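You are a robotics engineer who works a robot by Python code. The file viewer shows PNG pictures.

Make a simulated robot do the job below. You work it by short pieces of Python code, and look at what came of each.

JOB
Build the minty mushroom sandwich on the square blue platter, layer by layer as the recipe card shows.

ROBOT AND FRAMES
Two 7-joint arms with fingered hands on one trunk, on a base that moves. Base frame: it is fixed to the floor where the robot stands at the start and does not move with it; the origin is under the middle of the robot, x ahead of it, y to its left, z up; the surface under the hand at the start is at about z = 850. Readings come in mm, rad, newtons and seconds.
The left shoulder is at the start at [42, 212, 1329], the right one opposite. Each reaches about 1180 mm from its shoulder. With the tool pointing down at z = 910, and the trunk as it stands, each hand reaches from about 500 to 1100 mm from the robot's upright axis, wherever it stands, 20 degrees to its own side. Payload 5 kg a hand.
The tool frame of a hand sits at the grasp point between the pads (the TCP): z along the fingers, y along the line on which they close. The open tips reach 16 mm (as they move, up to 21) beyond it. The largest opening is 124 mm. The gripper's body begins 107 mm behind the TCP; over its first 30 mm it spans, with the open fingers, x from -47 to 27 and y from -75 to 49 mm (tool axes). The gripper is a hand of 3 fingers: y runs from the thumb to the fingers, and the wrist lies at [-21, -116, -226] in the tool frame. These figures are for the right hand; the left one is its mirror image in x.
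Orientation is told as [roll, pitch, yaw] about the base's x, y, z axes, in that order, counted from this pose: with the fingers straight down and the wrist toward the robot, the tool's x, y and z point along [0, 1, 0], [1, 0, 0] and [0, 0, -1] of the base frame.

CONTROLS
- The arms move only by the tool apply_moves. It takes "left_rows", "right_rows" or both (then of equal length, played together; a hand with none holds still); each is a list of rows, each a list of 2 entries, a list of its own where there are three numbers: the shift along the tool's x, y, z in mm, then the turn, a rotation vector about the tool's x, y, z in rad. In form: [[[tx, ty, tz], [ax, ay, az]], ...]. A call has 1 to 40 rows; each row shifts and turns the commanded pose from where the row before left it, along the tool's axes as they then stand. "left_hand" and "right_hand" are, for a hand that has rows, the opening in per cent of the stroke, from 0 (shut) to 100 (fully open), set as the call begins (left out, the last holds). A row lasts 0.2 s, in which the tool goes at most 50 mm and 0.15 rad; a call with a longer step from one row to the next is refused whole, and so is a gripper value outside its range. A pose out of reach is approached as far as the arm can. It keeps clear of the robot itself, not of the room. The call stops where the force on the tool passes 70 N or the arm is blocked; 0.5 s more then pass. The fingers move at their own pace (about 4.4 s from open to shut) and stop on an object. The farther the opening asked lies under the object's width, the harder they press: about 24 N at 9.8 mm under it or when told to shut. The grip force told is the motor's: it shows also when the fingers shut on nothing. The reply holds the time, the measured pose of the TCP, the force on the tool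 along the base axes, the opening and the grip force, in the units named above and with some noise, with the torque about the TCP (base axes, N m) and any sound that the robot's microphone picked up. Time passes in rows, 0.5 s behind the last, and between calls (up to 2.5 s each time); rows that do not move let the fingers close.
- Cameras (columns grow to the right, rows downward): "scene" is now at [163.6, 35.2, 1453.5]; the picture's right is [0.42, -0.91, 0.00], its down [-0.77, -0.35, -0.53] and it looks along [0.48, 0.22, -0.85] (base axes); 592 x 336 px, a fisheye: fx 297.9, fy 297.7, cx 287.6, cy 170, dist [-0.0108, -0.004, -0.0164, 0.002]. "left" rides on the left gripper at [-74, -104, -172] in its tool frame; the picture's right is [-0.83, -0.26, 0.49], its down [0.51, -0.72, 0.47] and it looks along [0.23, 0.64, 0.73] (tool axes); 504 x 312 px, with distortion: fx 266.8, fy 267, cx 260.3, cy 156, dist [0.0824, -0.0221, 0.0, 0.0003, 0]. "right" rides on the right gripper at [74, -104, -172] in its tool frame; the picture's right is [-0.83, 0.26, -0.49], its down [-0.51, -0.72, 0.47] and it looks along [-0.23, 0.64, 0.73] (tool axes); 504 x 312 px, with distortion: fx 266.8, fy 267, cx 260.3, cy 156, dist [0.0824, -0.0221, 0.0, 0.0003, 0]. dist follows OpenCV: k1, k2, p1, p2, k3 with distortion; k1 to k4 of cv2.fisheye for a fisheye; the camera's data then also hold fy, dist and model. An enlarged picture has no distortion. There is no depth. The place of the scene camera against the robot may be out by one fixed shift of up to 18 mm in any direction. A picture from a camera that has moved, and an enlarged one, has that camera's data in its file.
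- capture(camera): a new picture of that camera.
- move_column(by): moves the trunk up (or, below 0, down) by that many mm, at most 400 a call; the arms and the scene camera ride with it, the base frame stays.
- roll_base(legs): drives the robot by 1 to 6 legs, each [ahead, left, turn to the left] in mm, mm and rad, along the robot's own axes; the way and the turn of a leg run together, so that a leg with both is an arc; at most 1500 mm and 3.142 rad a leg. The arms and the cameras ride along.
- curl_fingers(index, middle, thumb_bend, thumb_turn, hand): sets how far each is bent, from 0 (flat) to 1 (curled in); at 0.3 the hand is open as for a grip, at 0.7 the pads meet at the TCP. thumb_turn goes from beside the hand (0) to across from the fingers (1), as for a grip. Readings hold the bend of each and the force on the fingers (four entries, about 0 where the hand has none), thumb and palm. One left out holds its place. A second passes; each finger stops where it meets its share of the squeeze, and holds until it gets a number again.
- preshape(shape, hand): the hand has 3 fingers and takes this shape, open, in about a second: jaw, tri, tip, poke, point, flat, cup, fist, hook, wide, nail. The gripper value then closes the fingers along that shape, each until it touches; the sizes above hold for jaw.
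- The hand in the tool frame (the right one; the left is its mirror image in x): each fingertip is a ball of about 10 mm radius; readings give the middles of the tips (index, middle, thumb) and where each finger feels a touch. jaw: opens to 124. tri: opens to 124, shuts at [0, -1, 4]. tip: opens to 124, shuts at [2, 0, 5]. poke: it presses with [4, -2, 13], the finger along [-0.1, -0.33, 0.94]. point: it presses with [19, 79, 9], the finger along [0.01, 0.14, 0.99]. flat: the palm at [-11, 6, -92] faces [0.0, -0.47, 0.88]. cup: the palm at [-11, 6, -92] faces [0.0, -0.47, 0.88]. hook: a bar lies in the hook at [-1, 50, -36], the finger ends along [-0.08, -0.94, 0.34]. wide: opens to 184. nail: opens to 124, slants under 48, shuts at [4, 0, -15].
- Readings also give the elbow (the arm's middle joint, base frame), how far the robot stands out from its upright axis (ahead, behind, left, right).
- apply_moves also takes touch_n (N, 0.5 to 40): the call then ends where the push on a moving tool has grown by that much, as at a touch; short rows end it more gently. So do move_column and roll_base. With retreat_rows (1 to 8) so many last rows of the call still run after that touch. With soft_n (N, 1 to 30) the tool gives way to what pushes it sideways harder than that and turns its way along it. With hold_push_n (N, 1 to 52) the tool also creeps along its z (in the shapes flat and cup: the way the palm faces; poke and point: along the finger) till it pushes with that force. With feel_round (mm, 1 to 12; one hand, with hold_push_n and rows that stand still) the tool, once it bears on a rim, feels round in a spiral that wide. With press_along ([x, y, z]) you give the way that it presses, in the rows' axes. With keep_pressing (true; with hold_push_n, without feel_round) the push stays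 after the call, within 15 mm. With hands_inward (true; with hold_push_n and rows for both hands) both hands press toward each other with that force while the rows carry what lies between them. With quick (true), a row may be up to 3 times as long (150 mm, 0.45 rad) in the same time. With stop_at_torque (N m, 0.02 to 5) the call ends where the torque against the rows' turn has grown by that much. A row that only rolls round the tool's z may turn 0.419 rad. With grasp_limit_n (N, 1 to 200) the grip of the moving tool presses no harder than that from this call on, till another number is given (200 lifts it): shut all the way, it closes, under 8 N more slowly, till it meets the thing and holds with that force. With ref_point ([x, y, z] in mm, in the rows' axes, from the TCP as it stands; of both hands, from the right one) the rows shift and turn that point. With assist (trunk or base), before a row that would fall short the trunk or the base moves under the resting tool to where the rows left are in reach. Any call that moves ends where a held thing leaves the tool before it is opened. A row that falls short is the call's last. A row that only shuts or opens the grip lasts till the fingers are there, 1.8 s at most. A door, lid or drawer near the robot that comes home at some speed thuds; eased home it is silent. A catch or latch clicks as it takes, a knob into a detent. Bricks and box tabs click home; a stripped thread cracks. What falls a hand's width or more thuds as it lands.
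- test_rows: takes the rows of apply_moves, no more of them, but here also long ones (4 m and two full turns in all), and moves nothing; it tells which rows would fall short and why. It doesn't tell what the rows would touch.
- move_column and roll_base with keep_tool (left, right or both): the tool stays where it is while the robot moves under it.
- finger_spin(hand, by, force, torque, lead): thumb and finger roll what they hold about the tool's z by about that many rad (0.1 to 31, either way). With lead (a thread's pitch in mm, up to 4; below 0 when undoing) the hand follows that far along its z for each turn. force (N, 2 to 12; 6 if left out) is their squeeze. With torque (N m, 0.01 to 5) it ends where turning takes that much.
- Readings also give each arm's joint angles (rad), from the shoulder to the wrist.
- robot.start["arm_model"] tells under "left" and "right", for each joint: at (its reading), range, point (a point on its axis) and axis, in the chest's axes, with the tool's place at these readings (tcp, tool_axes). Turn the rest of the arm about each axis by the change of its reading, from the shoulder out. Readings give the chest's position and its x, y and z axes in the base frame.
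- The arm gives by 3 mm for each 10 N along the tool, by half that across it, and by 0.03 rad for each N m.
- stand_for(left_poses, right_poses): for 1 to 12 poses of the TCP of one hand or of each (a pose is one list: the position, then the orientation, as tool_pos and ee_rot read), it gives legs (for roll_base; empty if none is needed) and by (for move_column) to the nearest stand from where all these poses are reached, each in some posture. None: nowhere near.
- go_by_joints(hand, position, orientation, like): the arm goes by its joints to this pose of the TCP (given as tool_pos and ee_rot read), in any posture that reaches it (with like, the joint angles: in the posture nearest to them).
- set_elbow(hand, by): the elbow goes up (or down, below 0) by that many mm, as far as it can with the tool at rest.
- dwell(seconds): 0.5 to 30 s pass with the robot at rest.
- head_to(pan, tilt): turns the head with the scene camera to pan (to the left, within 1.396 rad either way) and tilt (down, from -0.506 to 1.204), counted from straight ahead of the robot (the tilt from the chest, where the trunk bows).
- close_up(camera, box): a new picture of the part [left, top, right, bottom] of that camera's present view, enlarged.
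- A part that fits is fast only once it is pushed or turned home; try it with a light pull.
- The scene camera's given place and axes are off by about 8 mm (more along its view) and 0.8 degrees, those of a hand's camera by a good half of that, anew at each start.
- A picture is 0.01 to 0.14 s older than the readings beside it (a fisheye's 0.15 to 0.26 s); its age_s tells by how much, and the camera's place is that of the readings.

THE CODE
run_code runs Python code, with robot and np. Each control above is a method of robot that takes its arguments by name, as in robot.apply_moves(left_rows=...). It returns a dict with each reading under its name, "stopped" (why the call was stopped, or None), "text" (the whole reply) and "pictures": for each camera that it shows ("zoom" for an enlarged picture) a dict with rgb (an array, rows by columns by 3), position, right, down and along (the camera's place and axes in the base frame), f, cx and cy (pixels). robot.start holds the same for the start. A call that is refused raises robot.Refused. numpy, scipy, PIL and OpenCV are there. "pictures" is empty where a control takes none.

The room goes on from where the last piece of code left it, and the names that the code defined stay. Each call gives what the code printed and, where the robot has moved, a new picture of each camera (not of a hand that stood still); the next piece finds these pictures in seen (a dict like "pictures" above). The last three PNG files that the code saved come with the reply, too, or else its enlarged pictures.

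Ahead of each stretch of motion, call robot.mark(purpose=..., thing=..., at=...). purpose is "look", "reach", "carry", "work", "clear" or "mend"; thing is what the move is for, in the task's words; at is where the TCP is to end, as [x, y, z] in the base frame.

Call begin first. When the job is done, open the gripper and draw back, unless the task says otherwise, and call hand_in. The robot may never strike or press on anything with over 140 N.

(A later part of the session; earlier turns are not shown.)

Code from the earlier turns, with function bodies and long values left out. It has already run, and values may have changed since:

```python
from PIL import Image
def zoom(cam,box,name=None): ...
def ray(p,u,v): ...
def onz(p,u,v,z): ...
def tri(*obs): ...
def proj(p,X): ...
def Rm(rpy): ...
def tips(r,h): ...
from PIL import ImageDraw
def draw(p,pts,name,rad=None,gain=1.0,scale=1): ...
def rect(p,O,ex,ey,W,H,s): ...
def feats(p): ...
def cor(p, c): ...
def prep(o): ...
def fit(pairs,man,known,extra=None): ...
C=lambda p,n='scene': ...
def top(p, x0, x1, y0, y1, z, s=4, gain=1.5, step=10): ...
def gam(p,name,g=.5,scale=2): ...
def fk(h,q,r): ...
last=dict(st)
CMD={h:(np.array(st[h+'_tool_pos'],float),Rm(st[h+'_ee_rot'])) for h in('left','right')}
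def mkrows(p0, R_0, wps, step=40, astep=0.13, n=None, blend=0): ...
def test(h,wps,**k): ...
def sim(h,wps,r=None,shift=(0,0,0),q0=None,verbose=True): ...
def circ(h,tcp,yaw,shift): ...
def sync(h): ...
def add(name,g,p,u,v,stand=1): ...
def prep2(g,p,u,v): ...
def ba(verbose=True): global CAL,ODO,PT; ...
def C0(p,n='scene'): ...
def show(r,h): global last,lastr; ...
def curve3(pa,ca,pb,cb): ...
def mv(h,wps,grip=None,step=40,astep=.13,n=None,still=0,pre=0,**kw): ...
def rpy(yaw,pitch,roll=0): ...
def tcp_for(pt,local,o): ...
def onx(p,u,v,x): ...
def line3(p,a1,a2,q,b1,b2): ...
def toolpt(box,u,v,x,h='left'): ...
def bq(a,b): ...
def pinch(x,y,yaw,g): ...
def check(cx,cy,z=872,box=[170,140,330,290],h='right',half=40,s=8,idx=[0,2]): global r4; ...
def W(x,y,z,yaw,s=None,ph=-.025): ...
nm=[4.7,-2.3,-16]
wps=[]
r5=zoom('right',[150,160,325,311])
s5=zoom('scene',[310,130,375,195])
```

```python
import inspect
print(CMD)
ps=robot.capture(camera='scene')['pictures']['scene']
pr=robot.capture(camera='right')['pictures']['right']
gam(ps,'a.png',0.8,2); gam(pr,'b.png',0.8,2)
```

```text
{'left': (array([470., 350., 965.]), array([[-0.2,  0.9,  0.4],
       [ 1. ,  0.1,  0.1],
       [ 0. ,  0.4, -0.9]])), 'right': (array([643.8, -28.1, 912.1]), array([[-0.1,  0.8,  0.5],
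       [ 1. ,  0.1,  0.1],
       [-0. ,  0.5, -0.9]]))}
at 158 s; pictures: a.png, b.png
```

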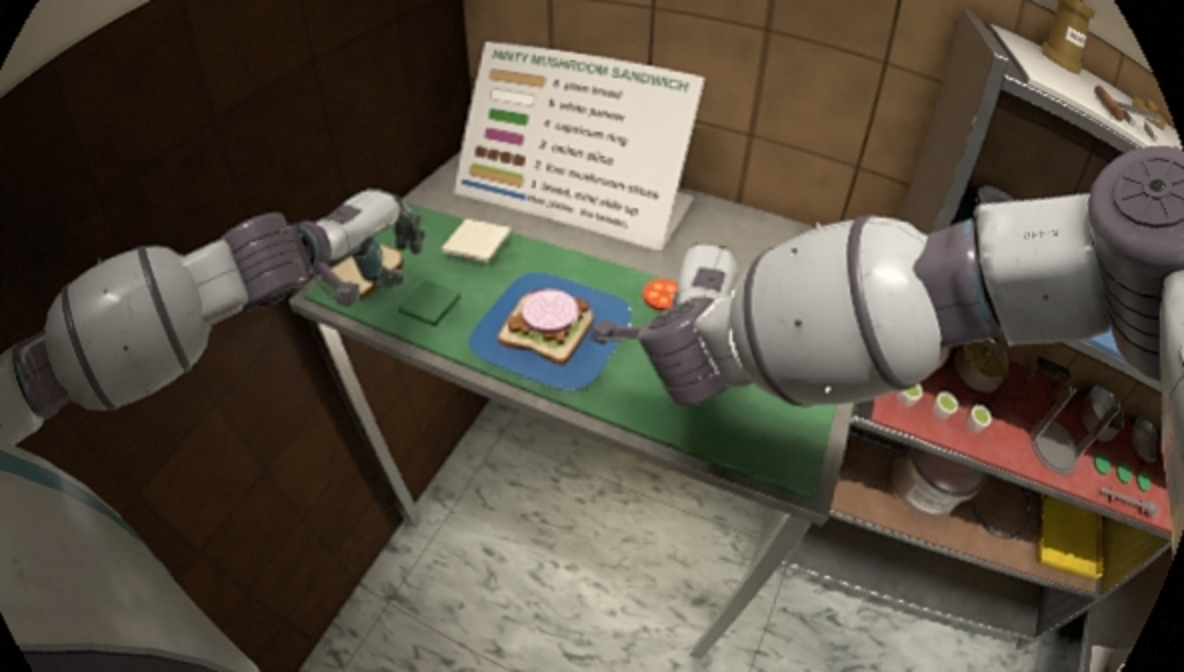

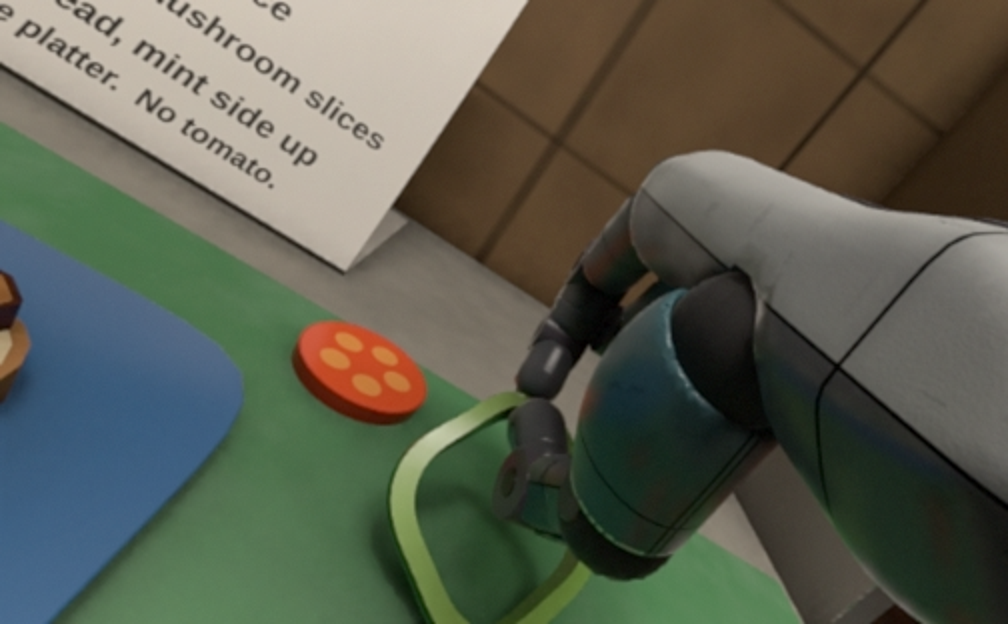

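```python
p,R=CMD['right'];print(p+R@np.array(nm))
w1=W(628,-15,965,0.35,ph=-.545)
w2=W(590,100,990,0.7,ph=-.545)
w3=W(555,174,985,0.8,ph=-.545)
w4=W(565,184,915,0.8,ph=-.03)
test('right',[w1,w2,w3,w4])
print(last)
```

```text
[633.  -24.7 924.5]
right hand would fall short: row 1, 2, 3, 4 (row 1: joint 3, 5 at its end (1 is at the shoulder); short by 9.0 mm and 0.07 rad; another posture of the arm reaches the last pose; with assist the robot looks for a place from which the rows are in reach)
right fingertips at the last pose, as now bent (base frame): [[572.0, 193.0, 912.0], [576.0, 171.0, 968.0], [559.0, 176.0, 913.0]]
{'stopped': None, 'text': "t: 158.2\nleft_tool_pos: [471.3, 350.9, 965.1]\nleft_ee_rot: [0.0, -0.45, 0.159]\nleft_force: [0.6, 0.5, 0.6]\nleft_ft_torque: [-0.01, -0.02, 0.02]\nleft_gripper_width: 29.0\nleft_grasp_force: 0.1\nleft_shape: wide\nleft_bend: [0.61, 0.6, 0.61, 1.0]\nleft_finger forces: [0.0, 0.0, 0.1, 0.1, 0.0, 0.1]\nleft_fingertips: [[-9.1, 24.2, 4.8], [15.6, 24.9, 5.0], [0.1, -25.7, 3.6]]\nleft_joint angles: [-0.297, 1.215, 0.349, 2.032, 0.344, -0.583, 0.983]\nleft_elbow: [-158.0, 446.5, 1180.6]\nright_tool_pos: [644.2, -27.7, 910.1]\nright_ee_rot: [0.0, -0.545, 0.118]\nright_force: [0.8, 0.0, -0.8]\nright_ft_torque: [0.0, 0.01, -0.05]\nright_gripper_width: 0.4\nright_grasp_force: 6.0\nright_shape: nail\nright_bend: [0.75, 1.0, 0.51, 1.0]\nright_finger forces: [0.0, 0.0, 0.0, 0.0, 0.0, 0.1]\nright_fingertips: [[6.0, 8.1, -14.9], [-11.6, -2.6, -71.0], [2.8, -13.3, -16.9]]\nright_joint angles: [1.965, -0.026, -2.335, 1.578, -2.852, 1.192, -0.871]\nright_elbow: [379.2, -391.3, 1342.1]\nright joints allow a turn about the tool's z of: [5.411, -0.175]\ntrunk travel left (down, up): [-513.0, 50.0]\nrobot x, y, heading: [-135.5, -218.5, -0.003]\nstands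 out: [819.0, 260.0, 751.0, 289.0]\nchest position: [-116.9, -218.8, 1333.2]\nchest axes: [[0.9536, -0.0008, -0.301], [0.0009, 1.0, 0.0001], [0.301, -0.0003, 0.9536]]\nhead pan, tilt: [0.499, 0.819]\nstops so far: 1", 't': 158.2, 'left_tool_pos': [471.3, 350.9, 965.1], 'left_ee_rot': [0.0, -0.45, 0.159], 'left_force': [0.6, 0.5, 0.6], 'left_ft_torque': [-0.01, -0.02, 0.02], 'left_gripper_width': 29.0, 'left_grasp_force': 0.1, 'left_shape': 'wide', 'left_bend': [0.61, 0.6, 0.61, 1.0], 'left_finger forces': [0.0, 0.0, 0.1, 0.1, 0.0, 0.1], 'left_fingertips': [[-9.1, 24.2, 4.8], [15.6, 24.9, 5.0], [0.1, -25.7, 3.6]], 'left_joint angles': [-0.297, 1.215, 0.349, 2.032, 0.344, -0.583, 0.983], 'left_elbow': [-158.0, 446.5, 1180.6], 'right_tool_pos': [644.2, -27.7, 910.1], 'right_ee_rot': [0.0, -0.545, 0.118], 'right_force': [0.8, 0.0, -0.8], 'right_ft_torque': [0.0, 0.01, -0.05], 'right_gripper_width': 0.4, 'right_grasp_force': 6.0, 'right_shape': 'nail', 'right_bend': [0.75, 1.0, 0.51, 1.0], 'right_finger forces': [0.0, 0.0, 0.0, 0.0, 0.0, 0.1], 'right_fingertips': [[6.0, 8.1, -14.9], [-11.6, -2.6, -71.0], [2.8, -13.3, -16.9]], 'right_joint angles': [1.965, -0.026, -2.335, 1.578, -2.852, 1.192, -0.871], 'right_elbow': [379.2, -391.3, 1342.1], "right joints allow a turn about the tool's z of": [5.411, -0.175], 'trunk travel left (down, up)': [-513.0, 50.0], 'robot x, y, heading': [-135.5, -218.5, -0.003], 'stands out': [819.0, 260.0, 751.0, 289.0], 'chest position': [-116.9, -218.8, 1333.2], 'chest axes': [[0.9536, -0.0008, -0.301], [0.0009, 1.0, 0.0001], [0.301, -0.0003, 0.9536]], 'head pan, tilt': [0.499, 0.819], 'stops so far': 1}
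at 158 s; pictures: scene
```

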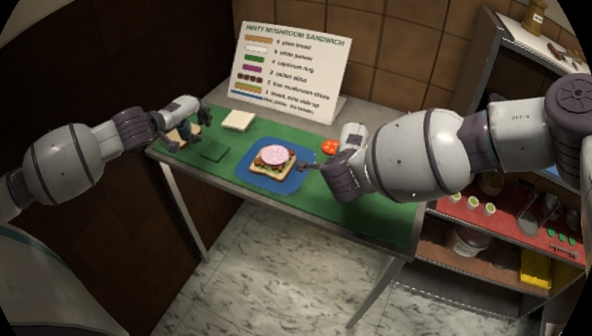

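```python
am=robot.start['arm_model']
import pprint;pprint.pprint(am['right'])
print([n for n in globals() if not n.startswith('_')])
```

```text
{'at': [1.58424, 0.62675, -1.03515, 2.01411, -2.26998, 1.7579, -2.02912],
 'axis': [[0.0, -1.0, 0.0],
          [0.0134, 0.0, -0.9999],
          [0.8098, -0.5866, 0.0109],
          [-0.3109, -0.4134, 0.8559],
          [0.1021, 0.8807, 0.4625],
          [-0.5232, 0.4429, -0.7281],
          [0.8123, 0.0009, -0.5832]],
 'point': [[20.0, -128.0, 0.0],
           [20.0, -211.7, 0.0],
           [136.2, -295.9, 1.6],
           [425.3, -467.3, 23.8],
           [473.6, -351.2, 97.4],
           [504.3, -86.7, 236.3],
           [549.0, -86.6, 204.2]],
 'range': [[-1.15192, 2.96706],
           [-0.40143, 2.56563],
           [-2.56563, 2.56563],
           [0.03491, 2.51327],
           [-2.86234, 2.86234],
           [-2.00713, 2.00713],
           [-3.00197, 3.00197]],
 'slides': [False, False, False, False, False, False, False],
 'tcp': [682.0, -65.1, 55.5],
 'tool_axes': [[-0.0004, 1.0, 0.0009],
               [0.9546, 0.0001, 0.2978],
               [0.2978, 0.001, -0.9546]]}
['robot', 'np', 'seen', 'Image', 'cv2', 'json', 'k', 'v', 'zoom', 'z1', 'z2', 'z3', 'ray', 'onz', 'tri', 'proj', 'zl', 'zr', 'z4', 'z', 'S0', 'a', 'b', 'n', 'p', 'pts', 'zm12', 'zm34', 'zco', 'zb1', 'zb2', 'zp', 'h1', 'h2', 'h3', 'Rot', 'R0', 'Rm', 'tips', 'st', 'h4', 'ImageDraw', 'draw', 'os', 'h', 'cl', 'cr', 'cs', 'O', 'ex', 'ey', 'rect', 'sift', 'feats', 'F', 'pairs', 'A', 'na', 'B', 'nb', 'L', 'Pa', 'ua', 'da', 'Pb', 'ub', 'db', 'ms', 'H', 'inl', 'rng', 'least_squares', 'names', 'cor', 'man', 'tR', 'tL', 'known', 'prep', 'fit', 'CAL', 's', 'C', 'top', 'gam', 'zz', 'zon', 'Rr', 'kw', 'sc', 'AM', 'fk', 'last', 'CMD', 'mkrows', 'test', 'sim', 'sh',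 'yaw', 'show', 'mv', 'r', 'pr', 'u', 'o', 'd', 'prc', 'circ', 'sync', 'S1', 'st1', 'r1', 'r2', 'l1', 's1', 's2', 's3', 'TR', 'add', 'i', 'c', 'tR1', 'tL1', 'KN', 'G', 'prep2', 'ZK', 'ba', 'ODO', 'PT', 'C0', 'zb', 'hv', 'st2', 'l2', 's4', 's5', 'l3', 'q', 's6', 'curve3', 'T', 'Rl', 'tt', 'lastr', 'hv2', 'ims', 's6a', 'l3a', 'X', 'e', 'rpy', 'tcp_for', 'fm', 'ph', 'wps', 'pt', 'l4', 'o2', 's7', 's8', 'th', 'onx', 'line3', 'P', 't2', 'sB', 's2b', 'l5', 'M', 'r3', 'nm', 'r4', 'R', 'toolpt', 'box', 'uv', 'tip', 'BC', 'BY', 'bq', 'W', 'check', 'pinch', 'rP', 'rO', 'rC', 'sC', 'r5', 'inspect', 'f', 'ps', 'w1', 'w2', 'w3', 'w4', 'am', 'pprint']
at 158 s; pictures: none, as the robot has not moved
```

```python
for yaw in (-0.7,-0.3,0.118):
  for ph in (-.545,-.3):
    print(yaw,ph)
    c,s_=np.cos(yaw),np.sin(yaw)
    test('right',[W(628,-20,965,(yaw+.118)/2,ph=ph),W(590,90,990,yaw,ph=ph),W(537+25*c,157+25*s_,985,yaw,ph=ph),W(537+38*c,157+38*s_,915,yaw,ph=-.03)])
test('right',[W(628,-20,965,.118,ph=-.4),W(590,90,990,.4,ph=-.3),W(555,174,985,.8,ph=-.3),W(565,184,915,.8,ph=-.03)])
```

```text
-0.7 -0.545
right hand would fall short: row 3, 4 (row 3: joint 2, 5, 6 at its end (1 is at the shoulder); short by 46.0 mm and 0.0 rad; another posture of the arm reaches the last pose; with assist the robot looks for a place from which the rows are in reach)
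right fingertips at the last pose, as now bent (base frame): [[575.0, 128.0, 912.0], [554.0, 122.0, 968.0], [557.0, 139.0, 913.0]]
-0.7 -0.3
right hand would fall short: row 3 (row 3: joint 2 at its end (1 is at the shoulder); short by 17.0 mm and 0.0 rad; another posture of the arm reaches the last pose; with assist the robot looks for a place from which the rows are in reach)
right fingertips at the last pose, as now bent (base frame): [[575.0, 128.0, 912.0], [554.0, 122.0, 968.0], [557.0, 139.0, 913.0]]
-0.3 -0.545
every row is in reach
right fingertips at the last pose, as now bent (base frame): [[584.0, 145.0, 912.0], [567.0, 131.0, 968.0], [563.0, 148.0, 913.0]]
-0.3 -0.3
every row is in reach
right fingertips at the last pose, as now bent (base frame): [[584.0, 145.0, 912.0], [567.0, 131.0, 968.0], [563.0, 148.0, 913.0]]
0.118 -0.545
every row is in reach
right fingertips at the last pose, as now bent (base frame): [[585.0, 165.0, 912.0], [575.0, 145.0, 968.0], [565.0, 159.0, 913.0]]
0.118 -0.3
every row is in reach
right fingertips at the last pose, as now bent (base frame): [[585.0, 165.0, 912.0], [575.0, 145.0, 968.0], [565.0, 159.0, 913.0]]
every row is in reach
right fingertips at the last pose, as now bent (base frame): [[572.0, 193.0, 912.0], [576.0, 172.0, 968.0], [559.0, 176.0, 913.0]]
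at 158 s; pictures: scene
```

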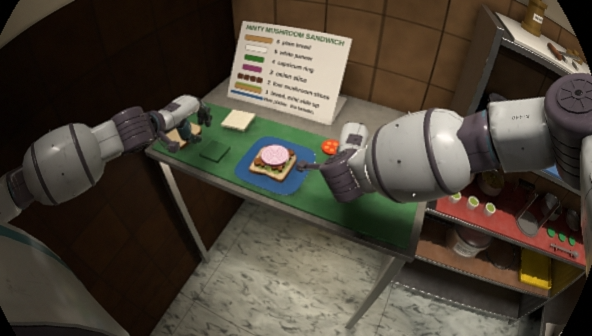

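```python
r=mv('right',[W(626,-24,945,.118,10,ph=-.53),W(618,-10,975,.118,14,ph=-.48)])
gam(r['pictures']['right'],'a.png',0.8,2)
```

```text
t: 160.3 | tool_pos: [629.3, -13.3, 959.1] | ee_rot: [-0.001, -0.477, 0.118] | force: [-0.5, -0.3, -0.1] | ft_torque: [-0.03, 0.01, 0.01] | gripper_width: 0.3 | grasp_force: 5.7 | shape: nail | bend: [0.75, 1.0, 0.51, 1.0] | finger forces: [0.0, 0.0, 0.0, 0.0, 0.0, 0.0] | fingertips: [[6.0, 8.1, -14.9], [-11.6, -2.6, -71.0], [2.8, -13.3, -16.9]] | joint angles: [2.012, 0.014, -2.225, 1.642, -2.737, 1.194, -1.005] | elbow: [377.4, -408.7, 1371.6] | stands out: [807.0, 260.0, 751.0, 293.0] | chest position: [-117.3, -218.7, 1333.7] | stops so far: 1
Traceback (most recent call last):
  File "code97", line 2, in <module>
    gam(r['pictures']['right'],'a.png',0.8,2)
        ~~~~~~~~~~~~~^^^^^^^^^
KeyError: 'right'
at 161 s; pictures: scene, right
```

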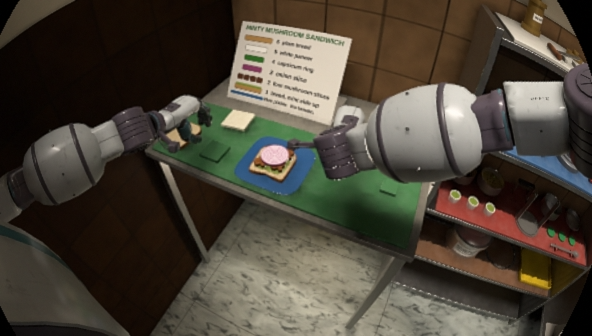

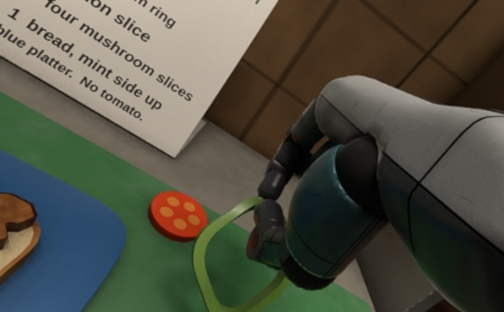

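```python
pr=C(robot.capture(camera='right')['pictures']['right'],'right')
sync('right') if False else None
R=Rm(last['right_ee_rot']);pp=np.array(last['right_tool_pos'])+R@np.array([4.7,-2.3,-10])
def onsph(p,u,v,c,rad):
    o=np.array(p['position']);d=np.array(onz(p,u,v,800))-o;d/=np.linalg.norm(d)
    b=(o-c)@d;D=b*b-((o-c)@(o-c)-rad*rad)
    if D<0:return [o-b*d]
    return [o+(-b-np.sqrt(D))*d,o+(-b+np.sqrt(D))*d]
print(pp,proj(pr,pp))
print(onsph(pr,224,312,pp,76.5),onsph(pr,200,252,pp,54))
def ringpts(pp,yaw,sl):
    a=np.array([np.cos(yaw)*np.cos(sl),np.sin(yaw)*np.cos(sl),np.sin(sl)]);b=np.array([-np.sin(yaw),np.cos(yaw),0])
    return [pp-38*a+(35.2+3*np.cos(4*t))*(np.cos(t)*a+np.sin(t)*b) for t in np.linspace(0,2*np.pi,33)]
draw(pr,ringpts(pp,.118,.7)+ringpts(pp,.118,1.0),'a.png',2,1.5,3)
```

```text
[622.2  -9.4 966.9] [[264.7 206.2]]
[array([552.3, -10.4, 935.7]), array([575.5, -21.3, 907.5])] [array([588.8,  15. , 927.9])]
at 161 s; pictures: a.png
```

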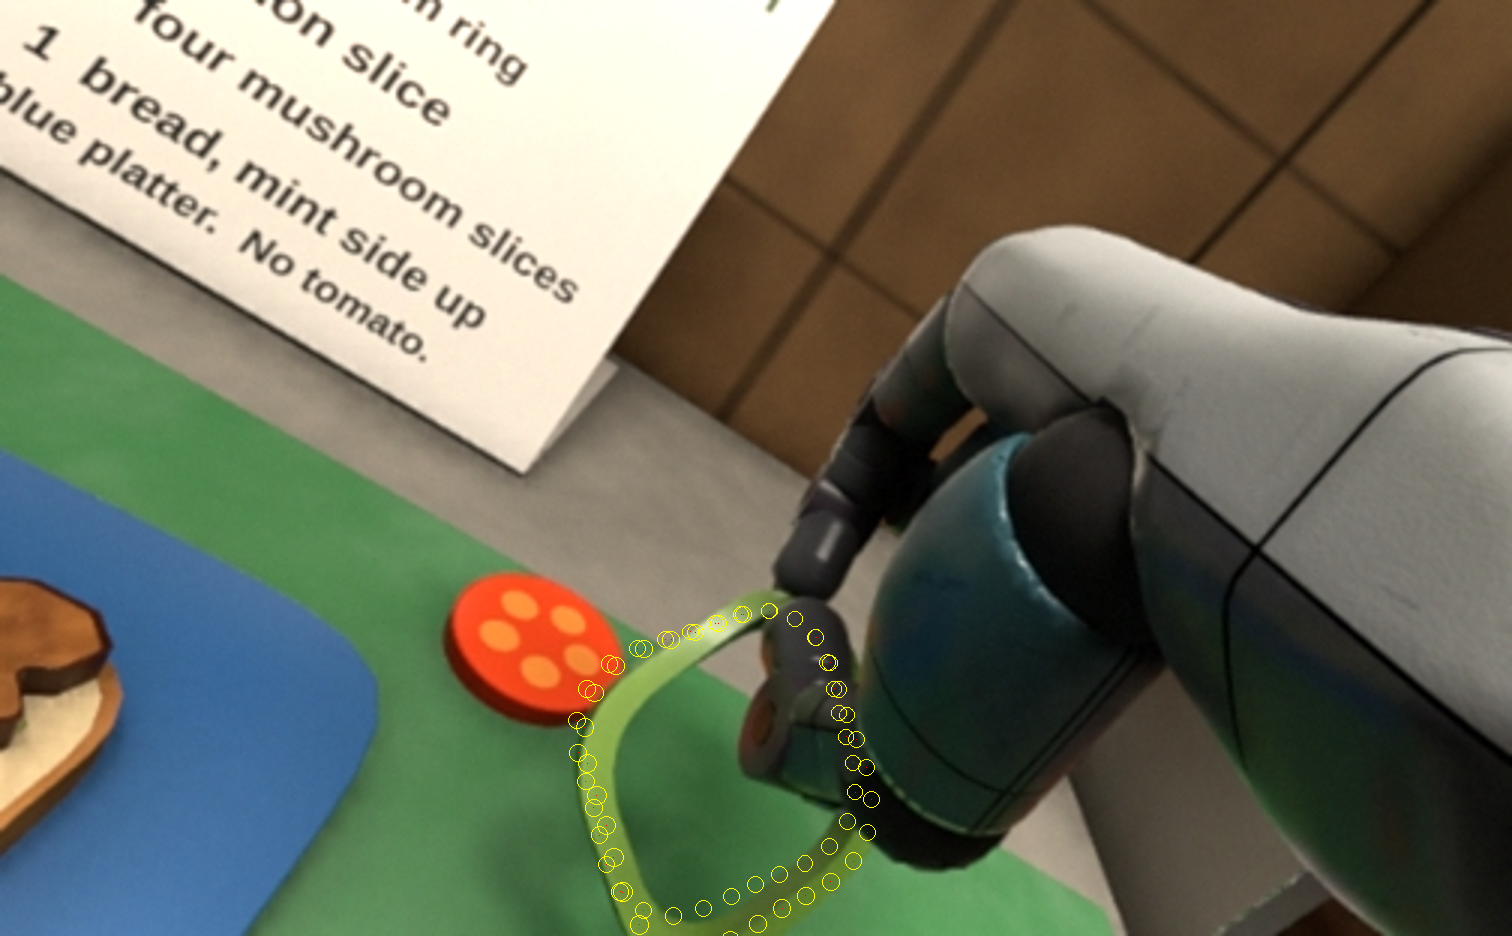

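```python
wps=[W(608,22,996,.2,18,ph=-.42),W(585,100,997,.5,26,ph=-.33),W(558,160,994,.75,24,ph=-.3),W(552,172,992,.8,14,ph=-.3)]
test('right',wps)
r=mv('right',wps,astep=.1)
sA=zoom('scene',[215,85,335,205],'a.png')
```

```text
every row is in reach
right fingertips at the last pose, as now bent (base frame): [[559.0, 181.0, 992.0], [553.0, 149.0, 1042.0], [547.0, 164.0, 987.0]]
t: 163.1 | tool_pos: [560.4, 173.7, 976.8] | ee_rot: [-0.001, -0.297, 0.799] | force: [-0.2, -0.7, 0.1] | ft_torque: [-0.01, 0.06, 0.0] | gripper_width: 0.2 | grasp_force: 6.1 | shape: nail | bend: [0.75, 1.0, 0.51, 1.0] | finger forces: [0.0, 0.0, 0.0, 0.0, 0.0, 0.0] | fingertips: [[6.0, 8.1, -14.9], [-11.6, -2.6, -71.0], [3.4, -11.8, -17.3]] | joint angles: [1.855, -0.044, -1.923, 1.438, -2.525, 0.654, -1.822] | elbow: [376.2, -379.0, 1309.1] | stands out: [742.0, 260.0, 751.0, 282.0] | chest position: [-118.4, -219.1, 1334.8] | stops so far: 1
at 164 s; pictures: scene, right, a.png
```

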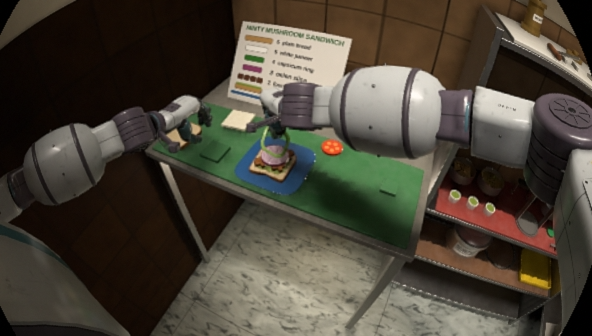

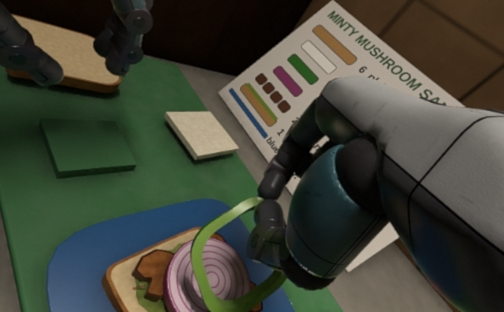

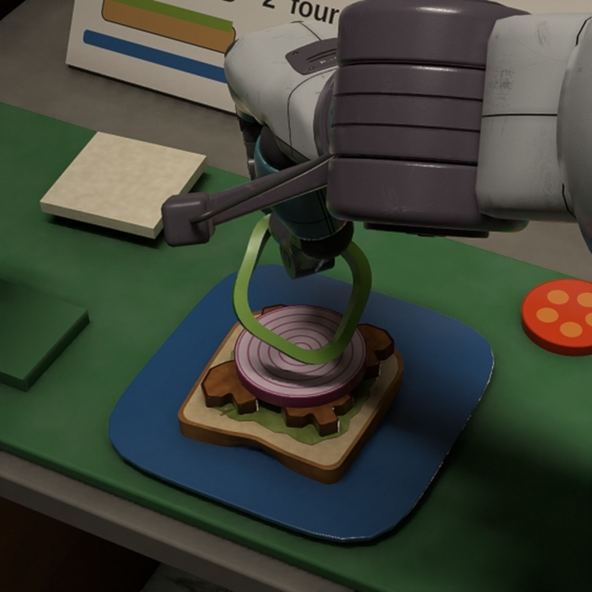

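```python
rA=zoom('right',[160,182,310,312],'b.png');rAc=C(rA,'right');sAc=C(sA,'scene1')
pr=C(robot.capture(camera='right')['pictures']['right'],'right')
print(tri((sAc,322,357),(pr,226,307)));print(tri((sAc,240,300),(pr,198,248)))
R=Rm(last['right_ee_rot']);pp=np.array(last['right_tool_pos'])+R@np.array([4.7,0,-10]);print(pp)
print(onsph(sAc,322,357,pp,76.5))
draw(sAc,ringpts(pp,.8,.5)+ringpts(pp,.8,.8),'a.png',2,1.5,2)
rPan=zoom('right',[150,90,260,180]);rBr=zoom('right',[0,0,150,120])
```

```text
(array([526.3, 132.2, 922.7]), [1.63044455092916, 1.6304445509290673])
(array([486.5, 158.9, 983.5]), [0.9820588878543228, 0.9820588878542468])
[555.  174.9 986.4]
[array([518.3, 128.6, 929.6])]
at 164 s; pictures: b.png, a.png
```

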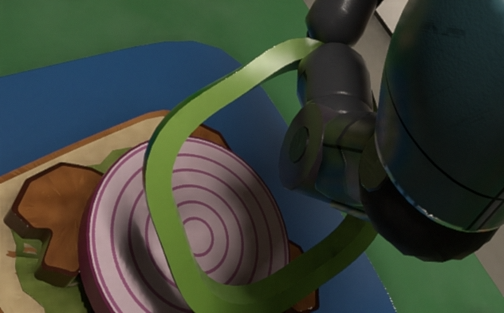

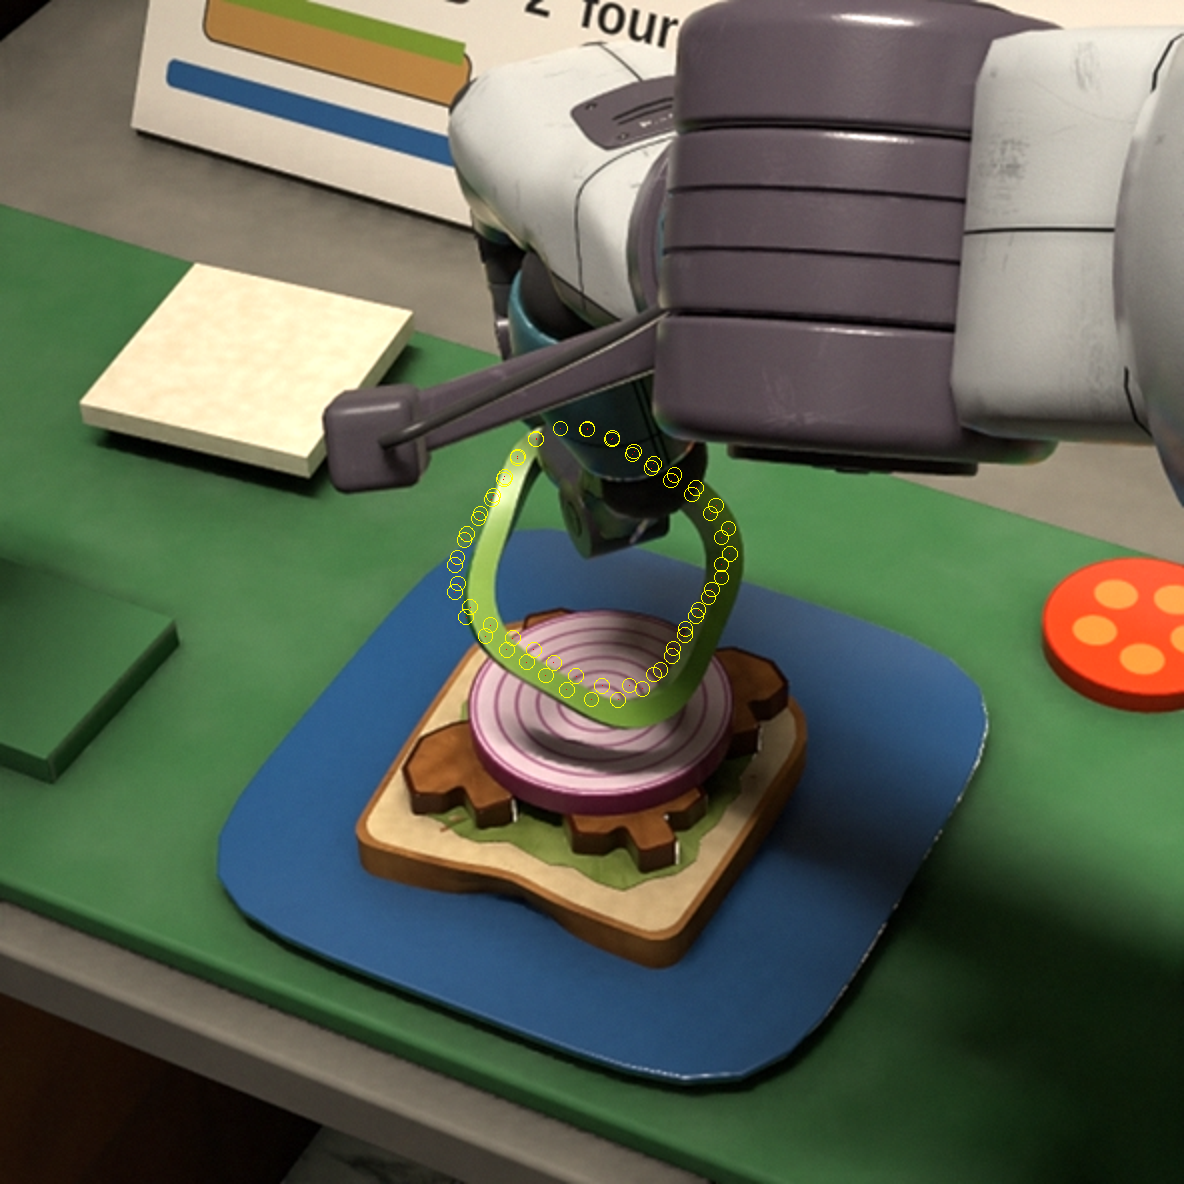

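```python
pl=[4.7,0,-10]
def RW(sl,ph,s=10,c=(517.5,127.5),L=77):
    o=[0,ph,.8];pt=[c[0]+L*np.cos(sl)*np.cos(.94),c[1]+L*np.cos(sl)*np.sin(.94),910+L*np.sin(sl)]
    return (tcp_for(pt,pl,o),o,s)
wps=[RW(.85,-.3,c=(520,130)),RW(.6,-.27,c=(518.5,128.5)),RW(.4,-.2),RW(.17,-.1,8)]
r=mv('right',wps)
sA=zoom('scene',[228,110,318,200]);gam(sA,'a.png',.7,1.5)
check(539,157,914,box=[150,172,320,312],half=60,s=6)
```

```text
t: 166.4 | tool_pos: [566.8, 186.8, 909.0] | ee_rot: [-0.001, -0.102, 0.801] | force: [0.6, 0.0, -0.9] | ft_torque: [0.06, 0.04, 0.02] | gripper_width: 0.2 | grasp_force: 6.1 | shape: nail | bend: [0.75, 1.0, 0.51, 1.0] | finger forces: [0.0, 0.0, 0.1, 0.1, 0.1, 0.0] | fingertips: [[6.0, 8.1, -14.9], [-11.6, -2.6, -71.0], [3.4, -11.8, -17.3]] | joint angles: [1.679, -0.12, -1.78, 1.206, -2.248, 0.749, -2.279] | elbow: [363.3, -339.4, 1233.7] | stands out: [756.0, 260.0, 751.0, 285.0] | chest position: [-118.8, -219.3, 1335.0] | stops so far: 1
Traceback (most recent call last):
  File "code101", line 7, in <module>
    sA=zoom('scene',[228,110,318,200]);gam(sA,'a.png',.7,1.5)
                                       ~~~^^^^^^^^^^^^^^^^^^^
  File "code10", line 3, in gam
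    im=Image.fromarray((255*(p['rgb']/255.)**g).astype(np.uint8));im.resize((im.width*scale,im.height*scale),Image.BICUBIC).save(name)
                                                                  ~~~~~~~~~^^^^^^^^^^^^^^^^^^^^^^^^^^^^^^^^^^^^^^^^^^^^^^^^
TypeError: 'float' object cannot be interpreted as an integer
at 166 s; pictures: scene, right, 362_zoom.png
```

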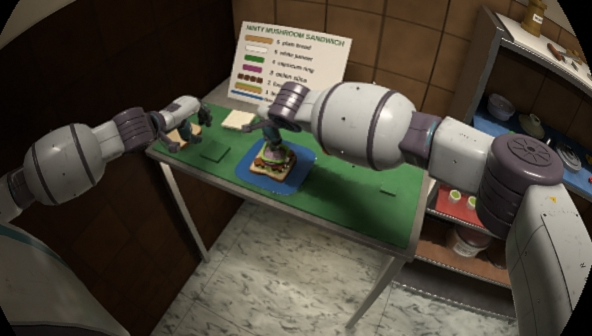

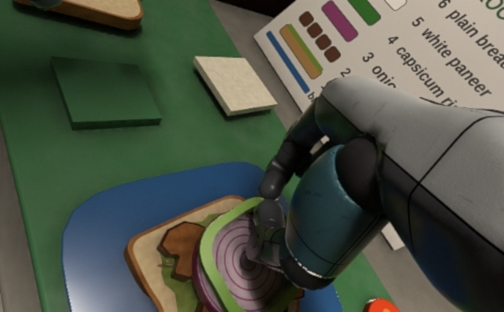

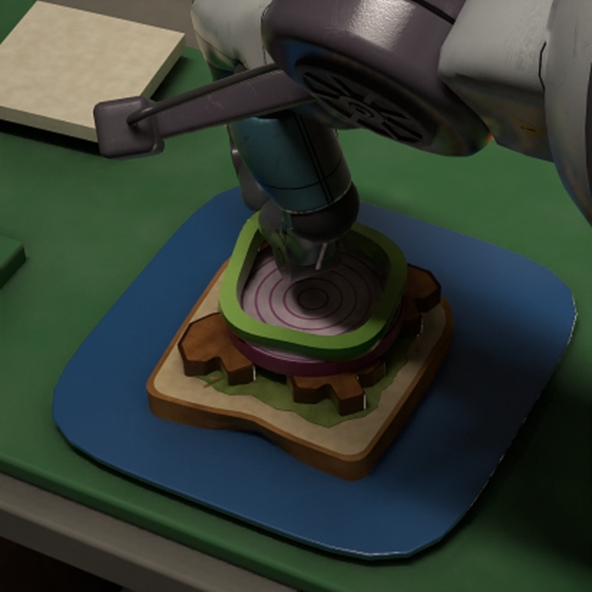

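```python
r=mv('right',[W(562,186.5,917.5,.8,6,ph=-.03)])
robot.mark(purpose='clear',thing='capsicum ring',at=[590,-70,975])
r=mv('right',[],grip=13,still=3)
print(tips(last,'right'))
r=mv('right',[W(562,186.5,945,.8,10,ph=-.03)])
sA=zoom('scene',[228,110,318,200]);gam(sA,'a.png',.7,1)
```

```text
t: 167.4 | tool_pos: [567.8, 186.7, 899.3] | ee_rot: [0.0, -0.029, 0.8] | force: [0.7, 0.5, 0.7] | ft_torque: [-0.01, 0.0, 0.01] | gripper_width: 0.2 | grasp_force: 6.0 | shape: nail | bend: [0.75, 1.0, 0.51, 1.0] | finger forces: [0.0, 0.1, 0.0, 0.0, 0.0, 0.0] | fingertips: [[6.0, 8.1, -14.9], [-11.6, -2.6, -71.0], [3.4, -11.8, -17.3]] | joint angles: [1.642, -0.145, -1.728, 1.143, -2.175, 0.81, -2.405] | elbow: [357.8, -327.6, 1214.3] | stands out: [761.0, 260.0, 751.0, 287.0] | chest position: [-118.6, -219.2, 1334.5] | stops so far: 1
t: 168.7 | tool_pos: [567.6, 186.8, 898.9] | ee_rot: [0.0, -0.029, 0.8] | force: [-0.2, 0.3, -0.7] | mean force: [-0.2, 0.07, -0.06] | ft_torque: [0.0, 0.0, 0.04] | gripper_width: 15.6 | grasp_force: 0.0 | shape: nail | bend: [0.73, 0.93, 0.5, 1.0] | finger forces: [0.0, 0.1, 0.0, 0.0, 0.1, 0.0] | fingertips: [[4.8, 18.1, -14.3], [-12.2, -4.3, -57.2], [2.8, -19.1, -16.4]] | joint angles: [1.642, -0.145, -1.728, 1.143, -2.175, 0.81, -2.405] | elbow: [357.8, -327.6, 1214.3] | stands out: [764.0, 260.0, 751.0, 286.0] | chest position: [-118.4, -219.1, 1334.5] | stops so far: 1
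[[576.5 202.8 913.7]
 [572.2 174.  956. ]
 [552.  174.7 914.7]]
t: 169.9 | tool_pos: [567.0, 186.6, 926.6] | ee_rot: [0.0, -0.029, 0.8] | force: [0.7, 0.0, 0.2] | ft_torque: [-0.01, 0.0, 0.0] | gripper_width: 15.6 | grasp_force: 0.0 | shape: nail | bend: [0.73, 0.93, 0.5, 1.0] | finger forces: [0.1, 0.1, 0.0, 0.0, 0.1, 0.1] | fingertips: [[4.8, 18.1, -14.3], [-12.2, -4.3, -57.2], [2.8, -19.1, -16.4]] | joint angles: [1.63, -0.133, -1.644, 1.169, -2.196, 0.878, -2.443] | elbow: [359.5, -331.1, 1213.8] | stands out: [765.0, 260.0, 751.0, 286.0] | chest position: [-118.4, -219.0, 1334.8] | stops so far: 1
at 170 s; pictures: scene, right, a.png
```

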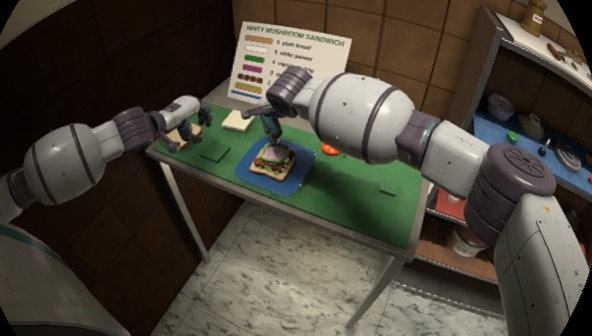

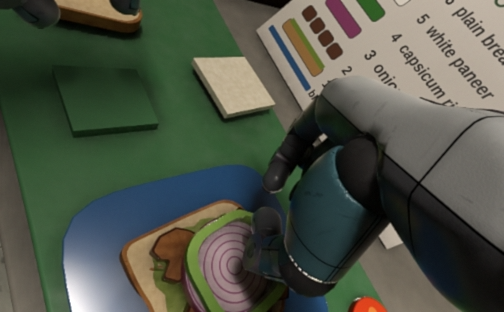

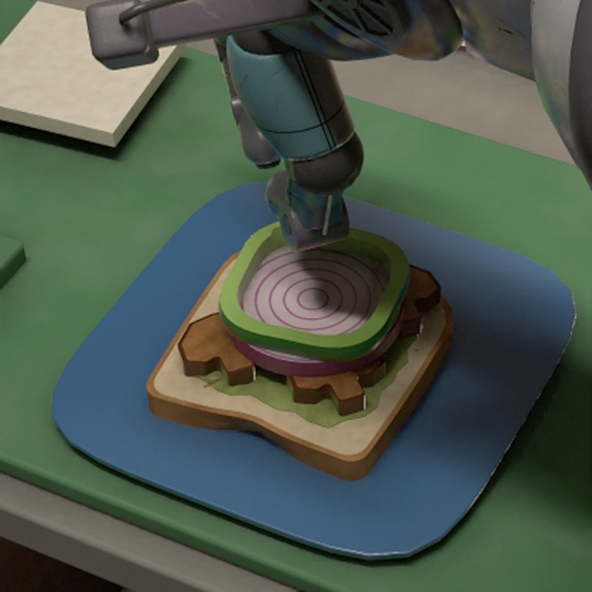

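```python
rPan2=zoom('right',[180,45,290,125])
wps=[([572,150,965],[0,-.03,.75],25),([590,-75,975],[0,0,.55],45)]
test('right',wps)
r=mv('right',wps)
sP=zoom('scene',[205,90,275,145]);sBr=zoom('scene',[145,100,225,165])
ims=[top(C(rPan2,'right'),580,710,295,425,883,5,1.3),top(C(sP,'scene1'),580,710,295,425,883,5,1.3)]
def cat(ims,name):
    o=Image.new('RGB',(sum(i.width for i in ims),max(i.height for i in ims)));x=0
    for i in ims:o.paste(i,(x,0));x+=i.width
    o.save(name)
cat(ims,'a.png')
sA=zoom('scene',[228,110,318,200]);top(C(sA,'scene1'),470,610,90,230,913,5,1.5).save('b.png')
```

```text
every row is in reach
right fingertips at the last pose, as now bent (base frame): [[603.0, -60.0, 987.0], [594.0, -86.0, 1030.0], [573.0, -81.0, 990.0]]
t: 172.7 | tool_pos: [590.0, -73.9, 971.7] | ee_rot: [0.002, 0.005, 0.55] | force: [-0.3, 0.3, -0.7] | ft_torque: [0.0, -0.01, -0.01] | gripper_width: 15.6 | grasp_force: 0.0 | shape: nail | bend: [0.73, 0.93, 0.5, 1.0] | finger forces: [0.1, 0.1, 0.0, 0.0, 0.1, 0.0] | fingertips: [[4.8, 18.1, -14.3], [-12.2, -4.3, -57.2], [2.8, -19.1, -16.4]] | joint angles: [1.7, 0.361, -1.618, 1.655, -2.239, 1.035, -2.227] | elbow: [358.4, -568.3, 1246.4] | stands out: [795.0, 260.0, 751.0, 421.0] | chest position: [-116.3, -217.3, 1334.2] | stops so far: 1
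at 173 s; pictures: scene, right, a.png, b.png
```

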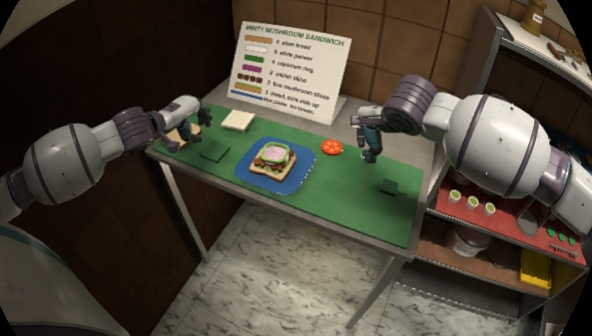

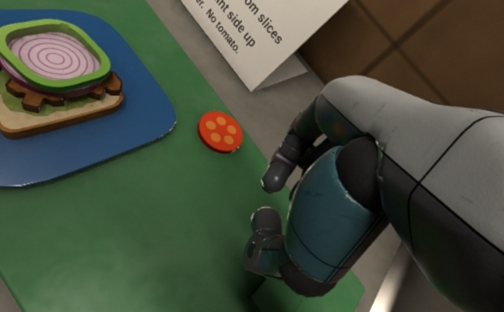

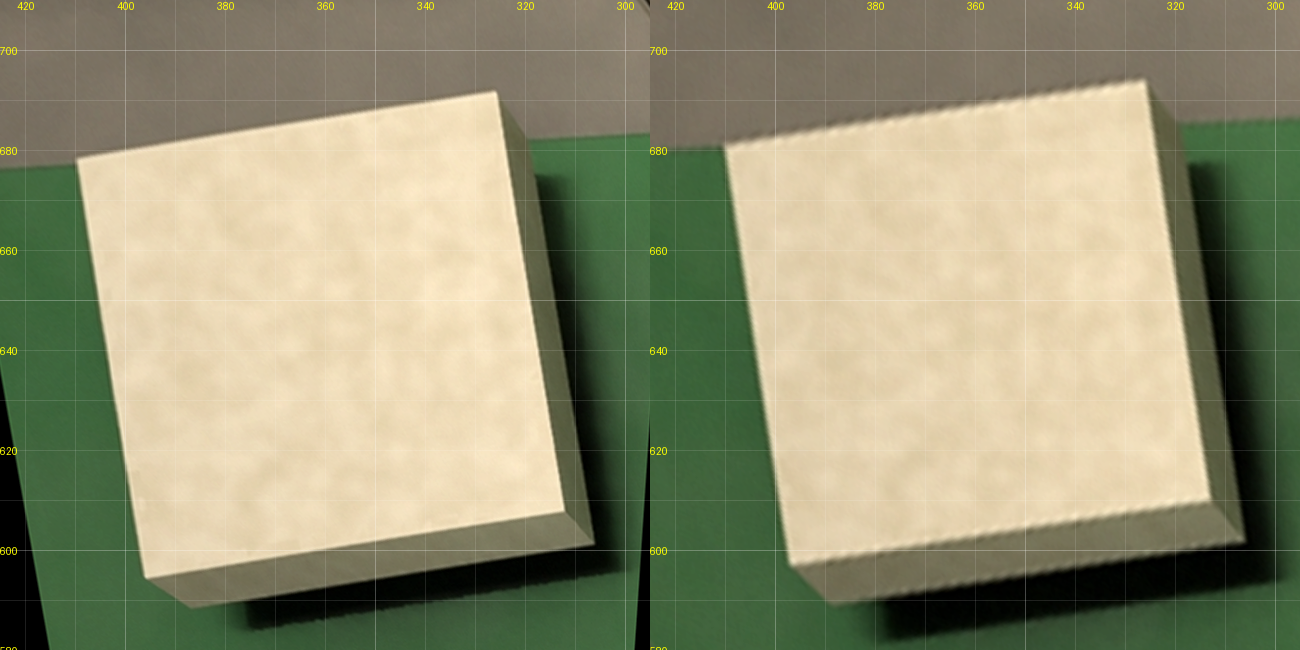

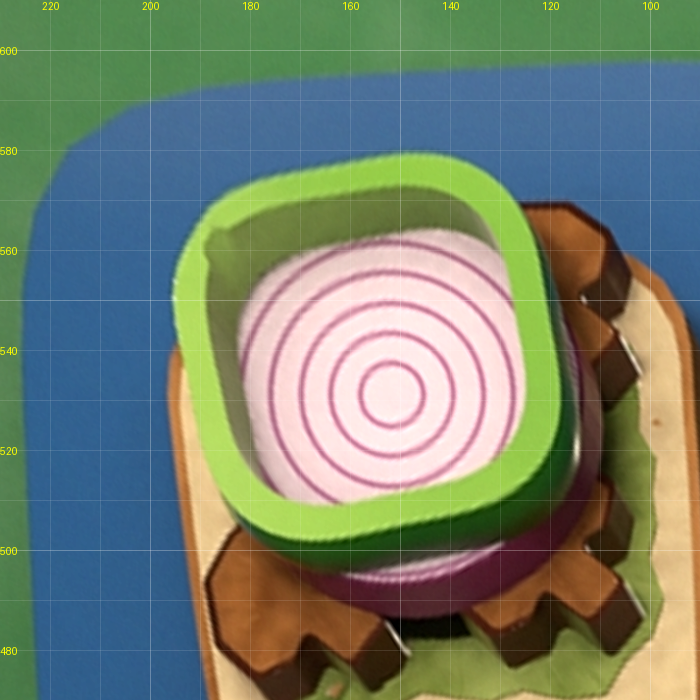

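```python
oP=[0,-.015,.16]
wps=[([600,358,950],[0,-.1,.16],40),([643.5,361,915],oP,25)]
test('left',wps+[([643.5,361,880],oP),([643.5,361,950],oP),([539,157,950],[0,-.015,.12]),([539,157,920],[0,-.015,.12])])
sim('left',wps+[([643.5,361,880],oP),([539,157,950],[0,-.015,.12])])
robot.mark(purpose='reach',thing='white paneer',at=[643.5,361,880])
r=mv('left',wps,grip=58,grasp_limit_n=4)
print(tips(last,'left'))
lP=zoom('left',[90,80,400,312]);gam(lP,'a.png',.8,2)
def chk(p,h,cx,cy,z,half=75,s=5,name='c.png',gain=1.5):
    im=top(p,cx-half,cx+half,cy-half,cy+half,z,s,gain=gain);d=ImageDraw.Draw(im)
    for t in tips(last,h):
        u,v=(cy+half-t[1])*s,(cx+half-t[0])*s;d.ellipse([u-10*s,v-10*s,u+10*s,v+10*s],outline=(255,0,0));d.ellipse([u-3,v-3,u+3,v+3],fill=(255,0,0))
    im.save(name)
chk(C(lP,'left'),'left',644,361,883)
```

```text
every row is in reach
left fingertips at the last pose, as now bent (base frame): [[565.0, 152.0, 914.0], [563.0, 177.0, 914.0], [514.0, 155.0, 915.0]]
[600, 358, 950] yaw 0.16 elbow [  23.1  426.4 1157.7] ymax 467 q [0.76, 1.16, -0.47, 1.62, 0.88, -0.93, 0.5] err 0.0
[643.5, 361, 915] yaw 0.16 elbow [  80.6  391.8 1126.6] ymax 419 q [0.91, 1.02, -0.54, 1.42, 0.89, -1.01, 0.35] err 0.0
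[643.5, 361, 880] yaw 0.16 elbow [  80.2  385.4 1114. ] ymax 403 q [0.88, 1.0, -0.55, 1.38, 0.87, -0.95, 0.35] err 0.0
[539, 157, 950] yaw 0.12 elbow [  47.3  398.9 1114.6] ymax 402 q [0.78, 1.05, -0.55, 1.98, 0.68, -1.26, 0.79] err 0.0
t: 175.3 | tool_pos: [645.1, 359.4, 915.0] | ee_rot: [0.0, -0.008, 0.16] | force: [-0.2, -0.5, -0.5] | ft_torque: [0.04, -0.02, 0.03] | gripper_width: 107.3 | grasp_force: 0.1 | shape: wide | bend: [0.36, 0.36, 0.35, 0.98] | finger forces: [0.1, 0.0, 0.1, 0.0, 0.0, 0.0] | fingertips: [[-8.6, 63.6, 5.3], [16.0, 62.8, 5.3], [0.5, -64.1, 4.2]] | joint angles: [0.855, 0.941, -0.384, 1.405, 0.834, -1.079, 0.276] | elbow: [85.6, 370.1, 1094.2] | stands out: [876.0, 260.0, 687.0, 421.0] | chest position: [-116.1, -217.7, 1334.1] | stops so far: 1
[[709.3 361.  910.2]
 [704.6 385.2 910.2]
 [581.8 349.7 910.3]]
at 175 s; pictures: scene, left, a.png, c.png
```

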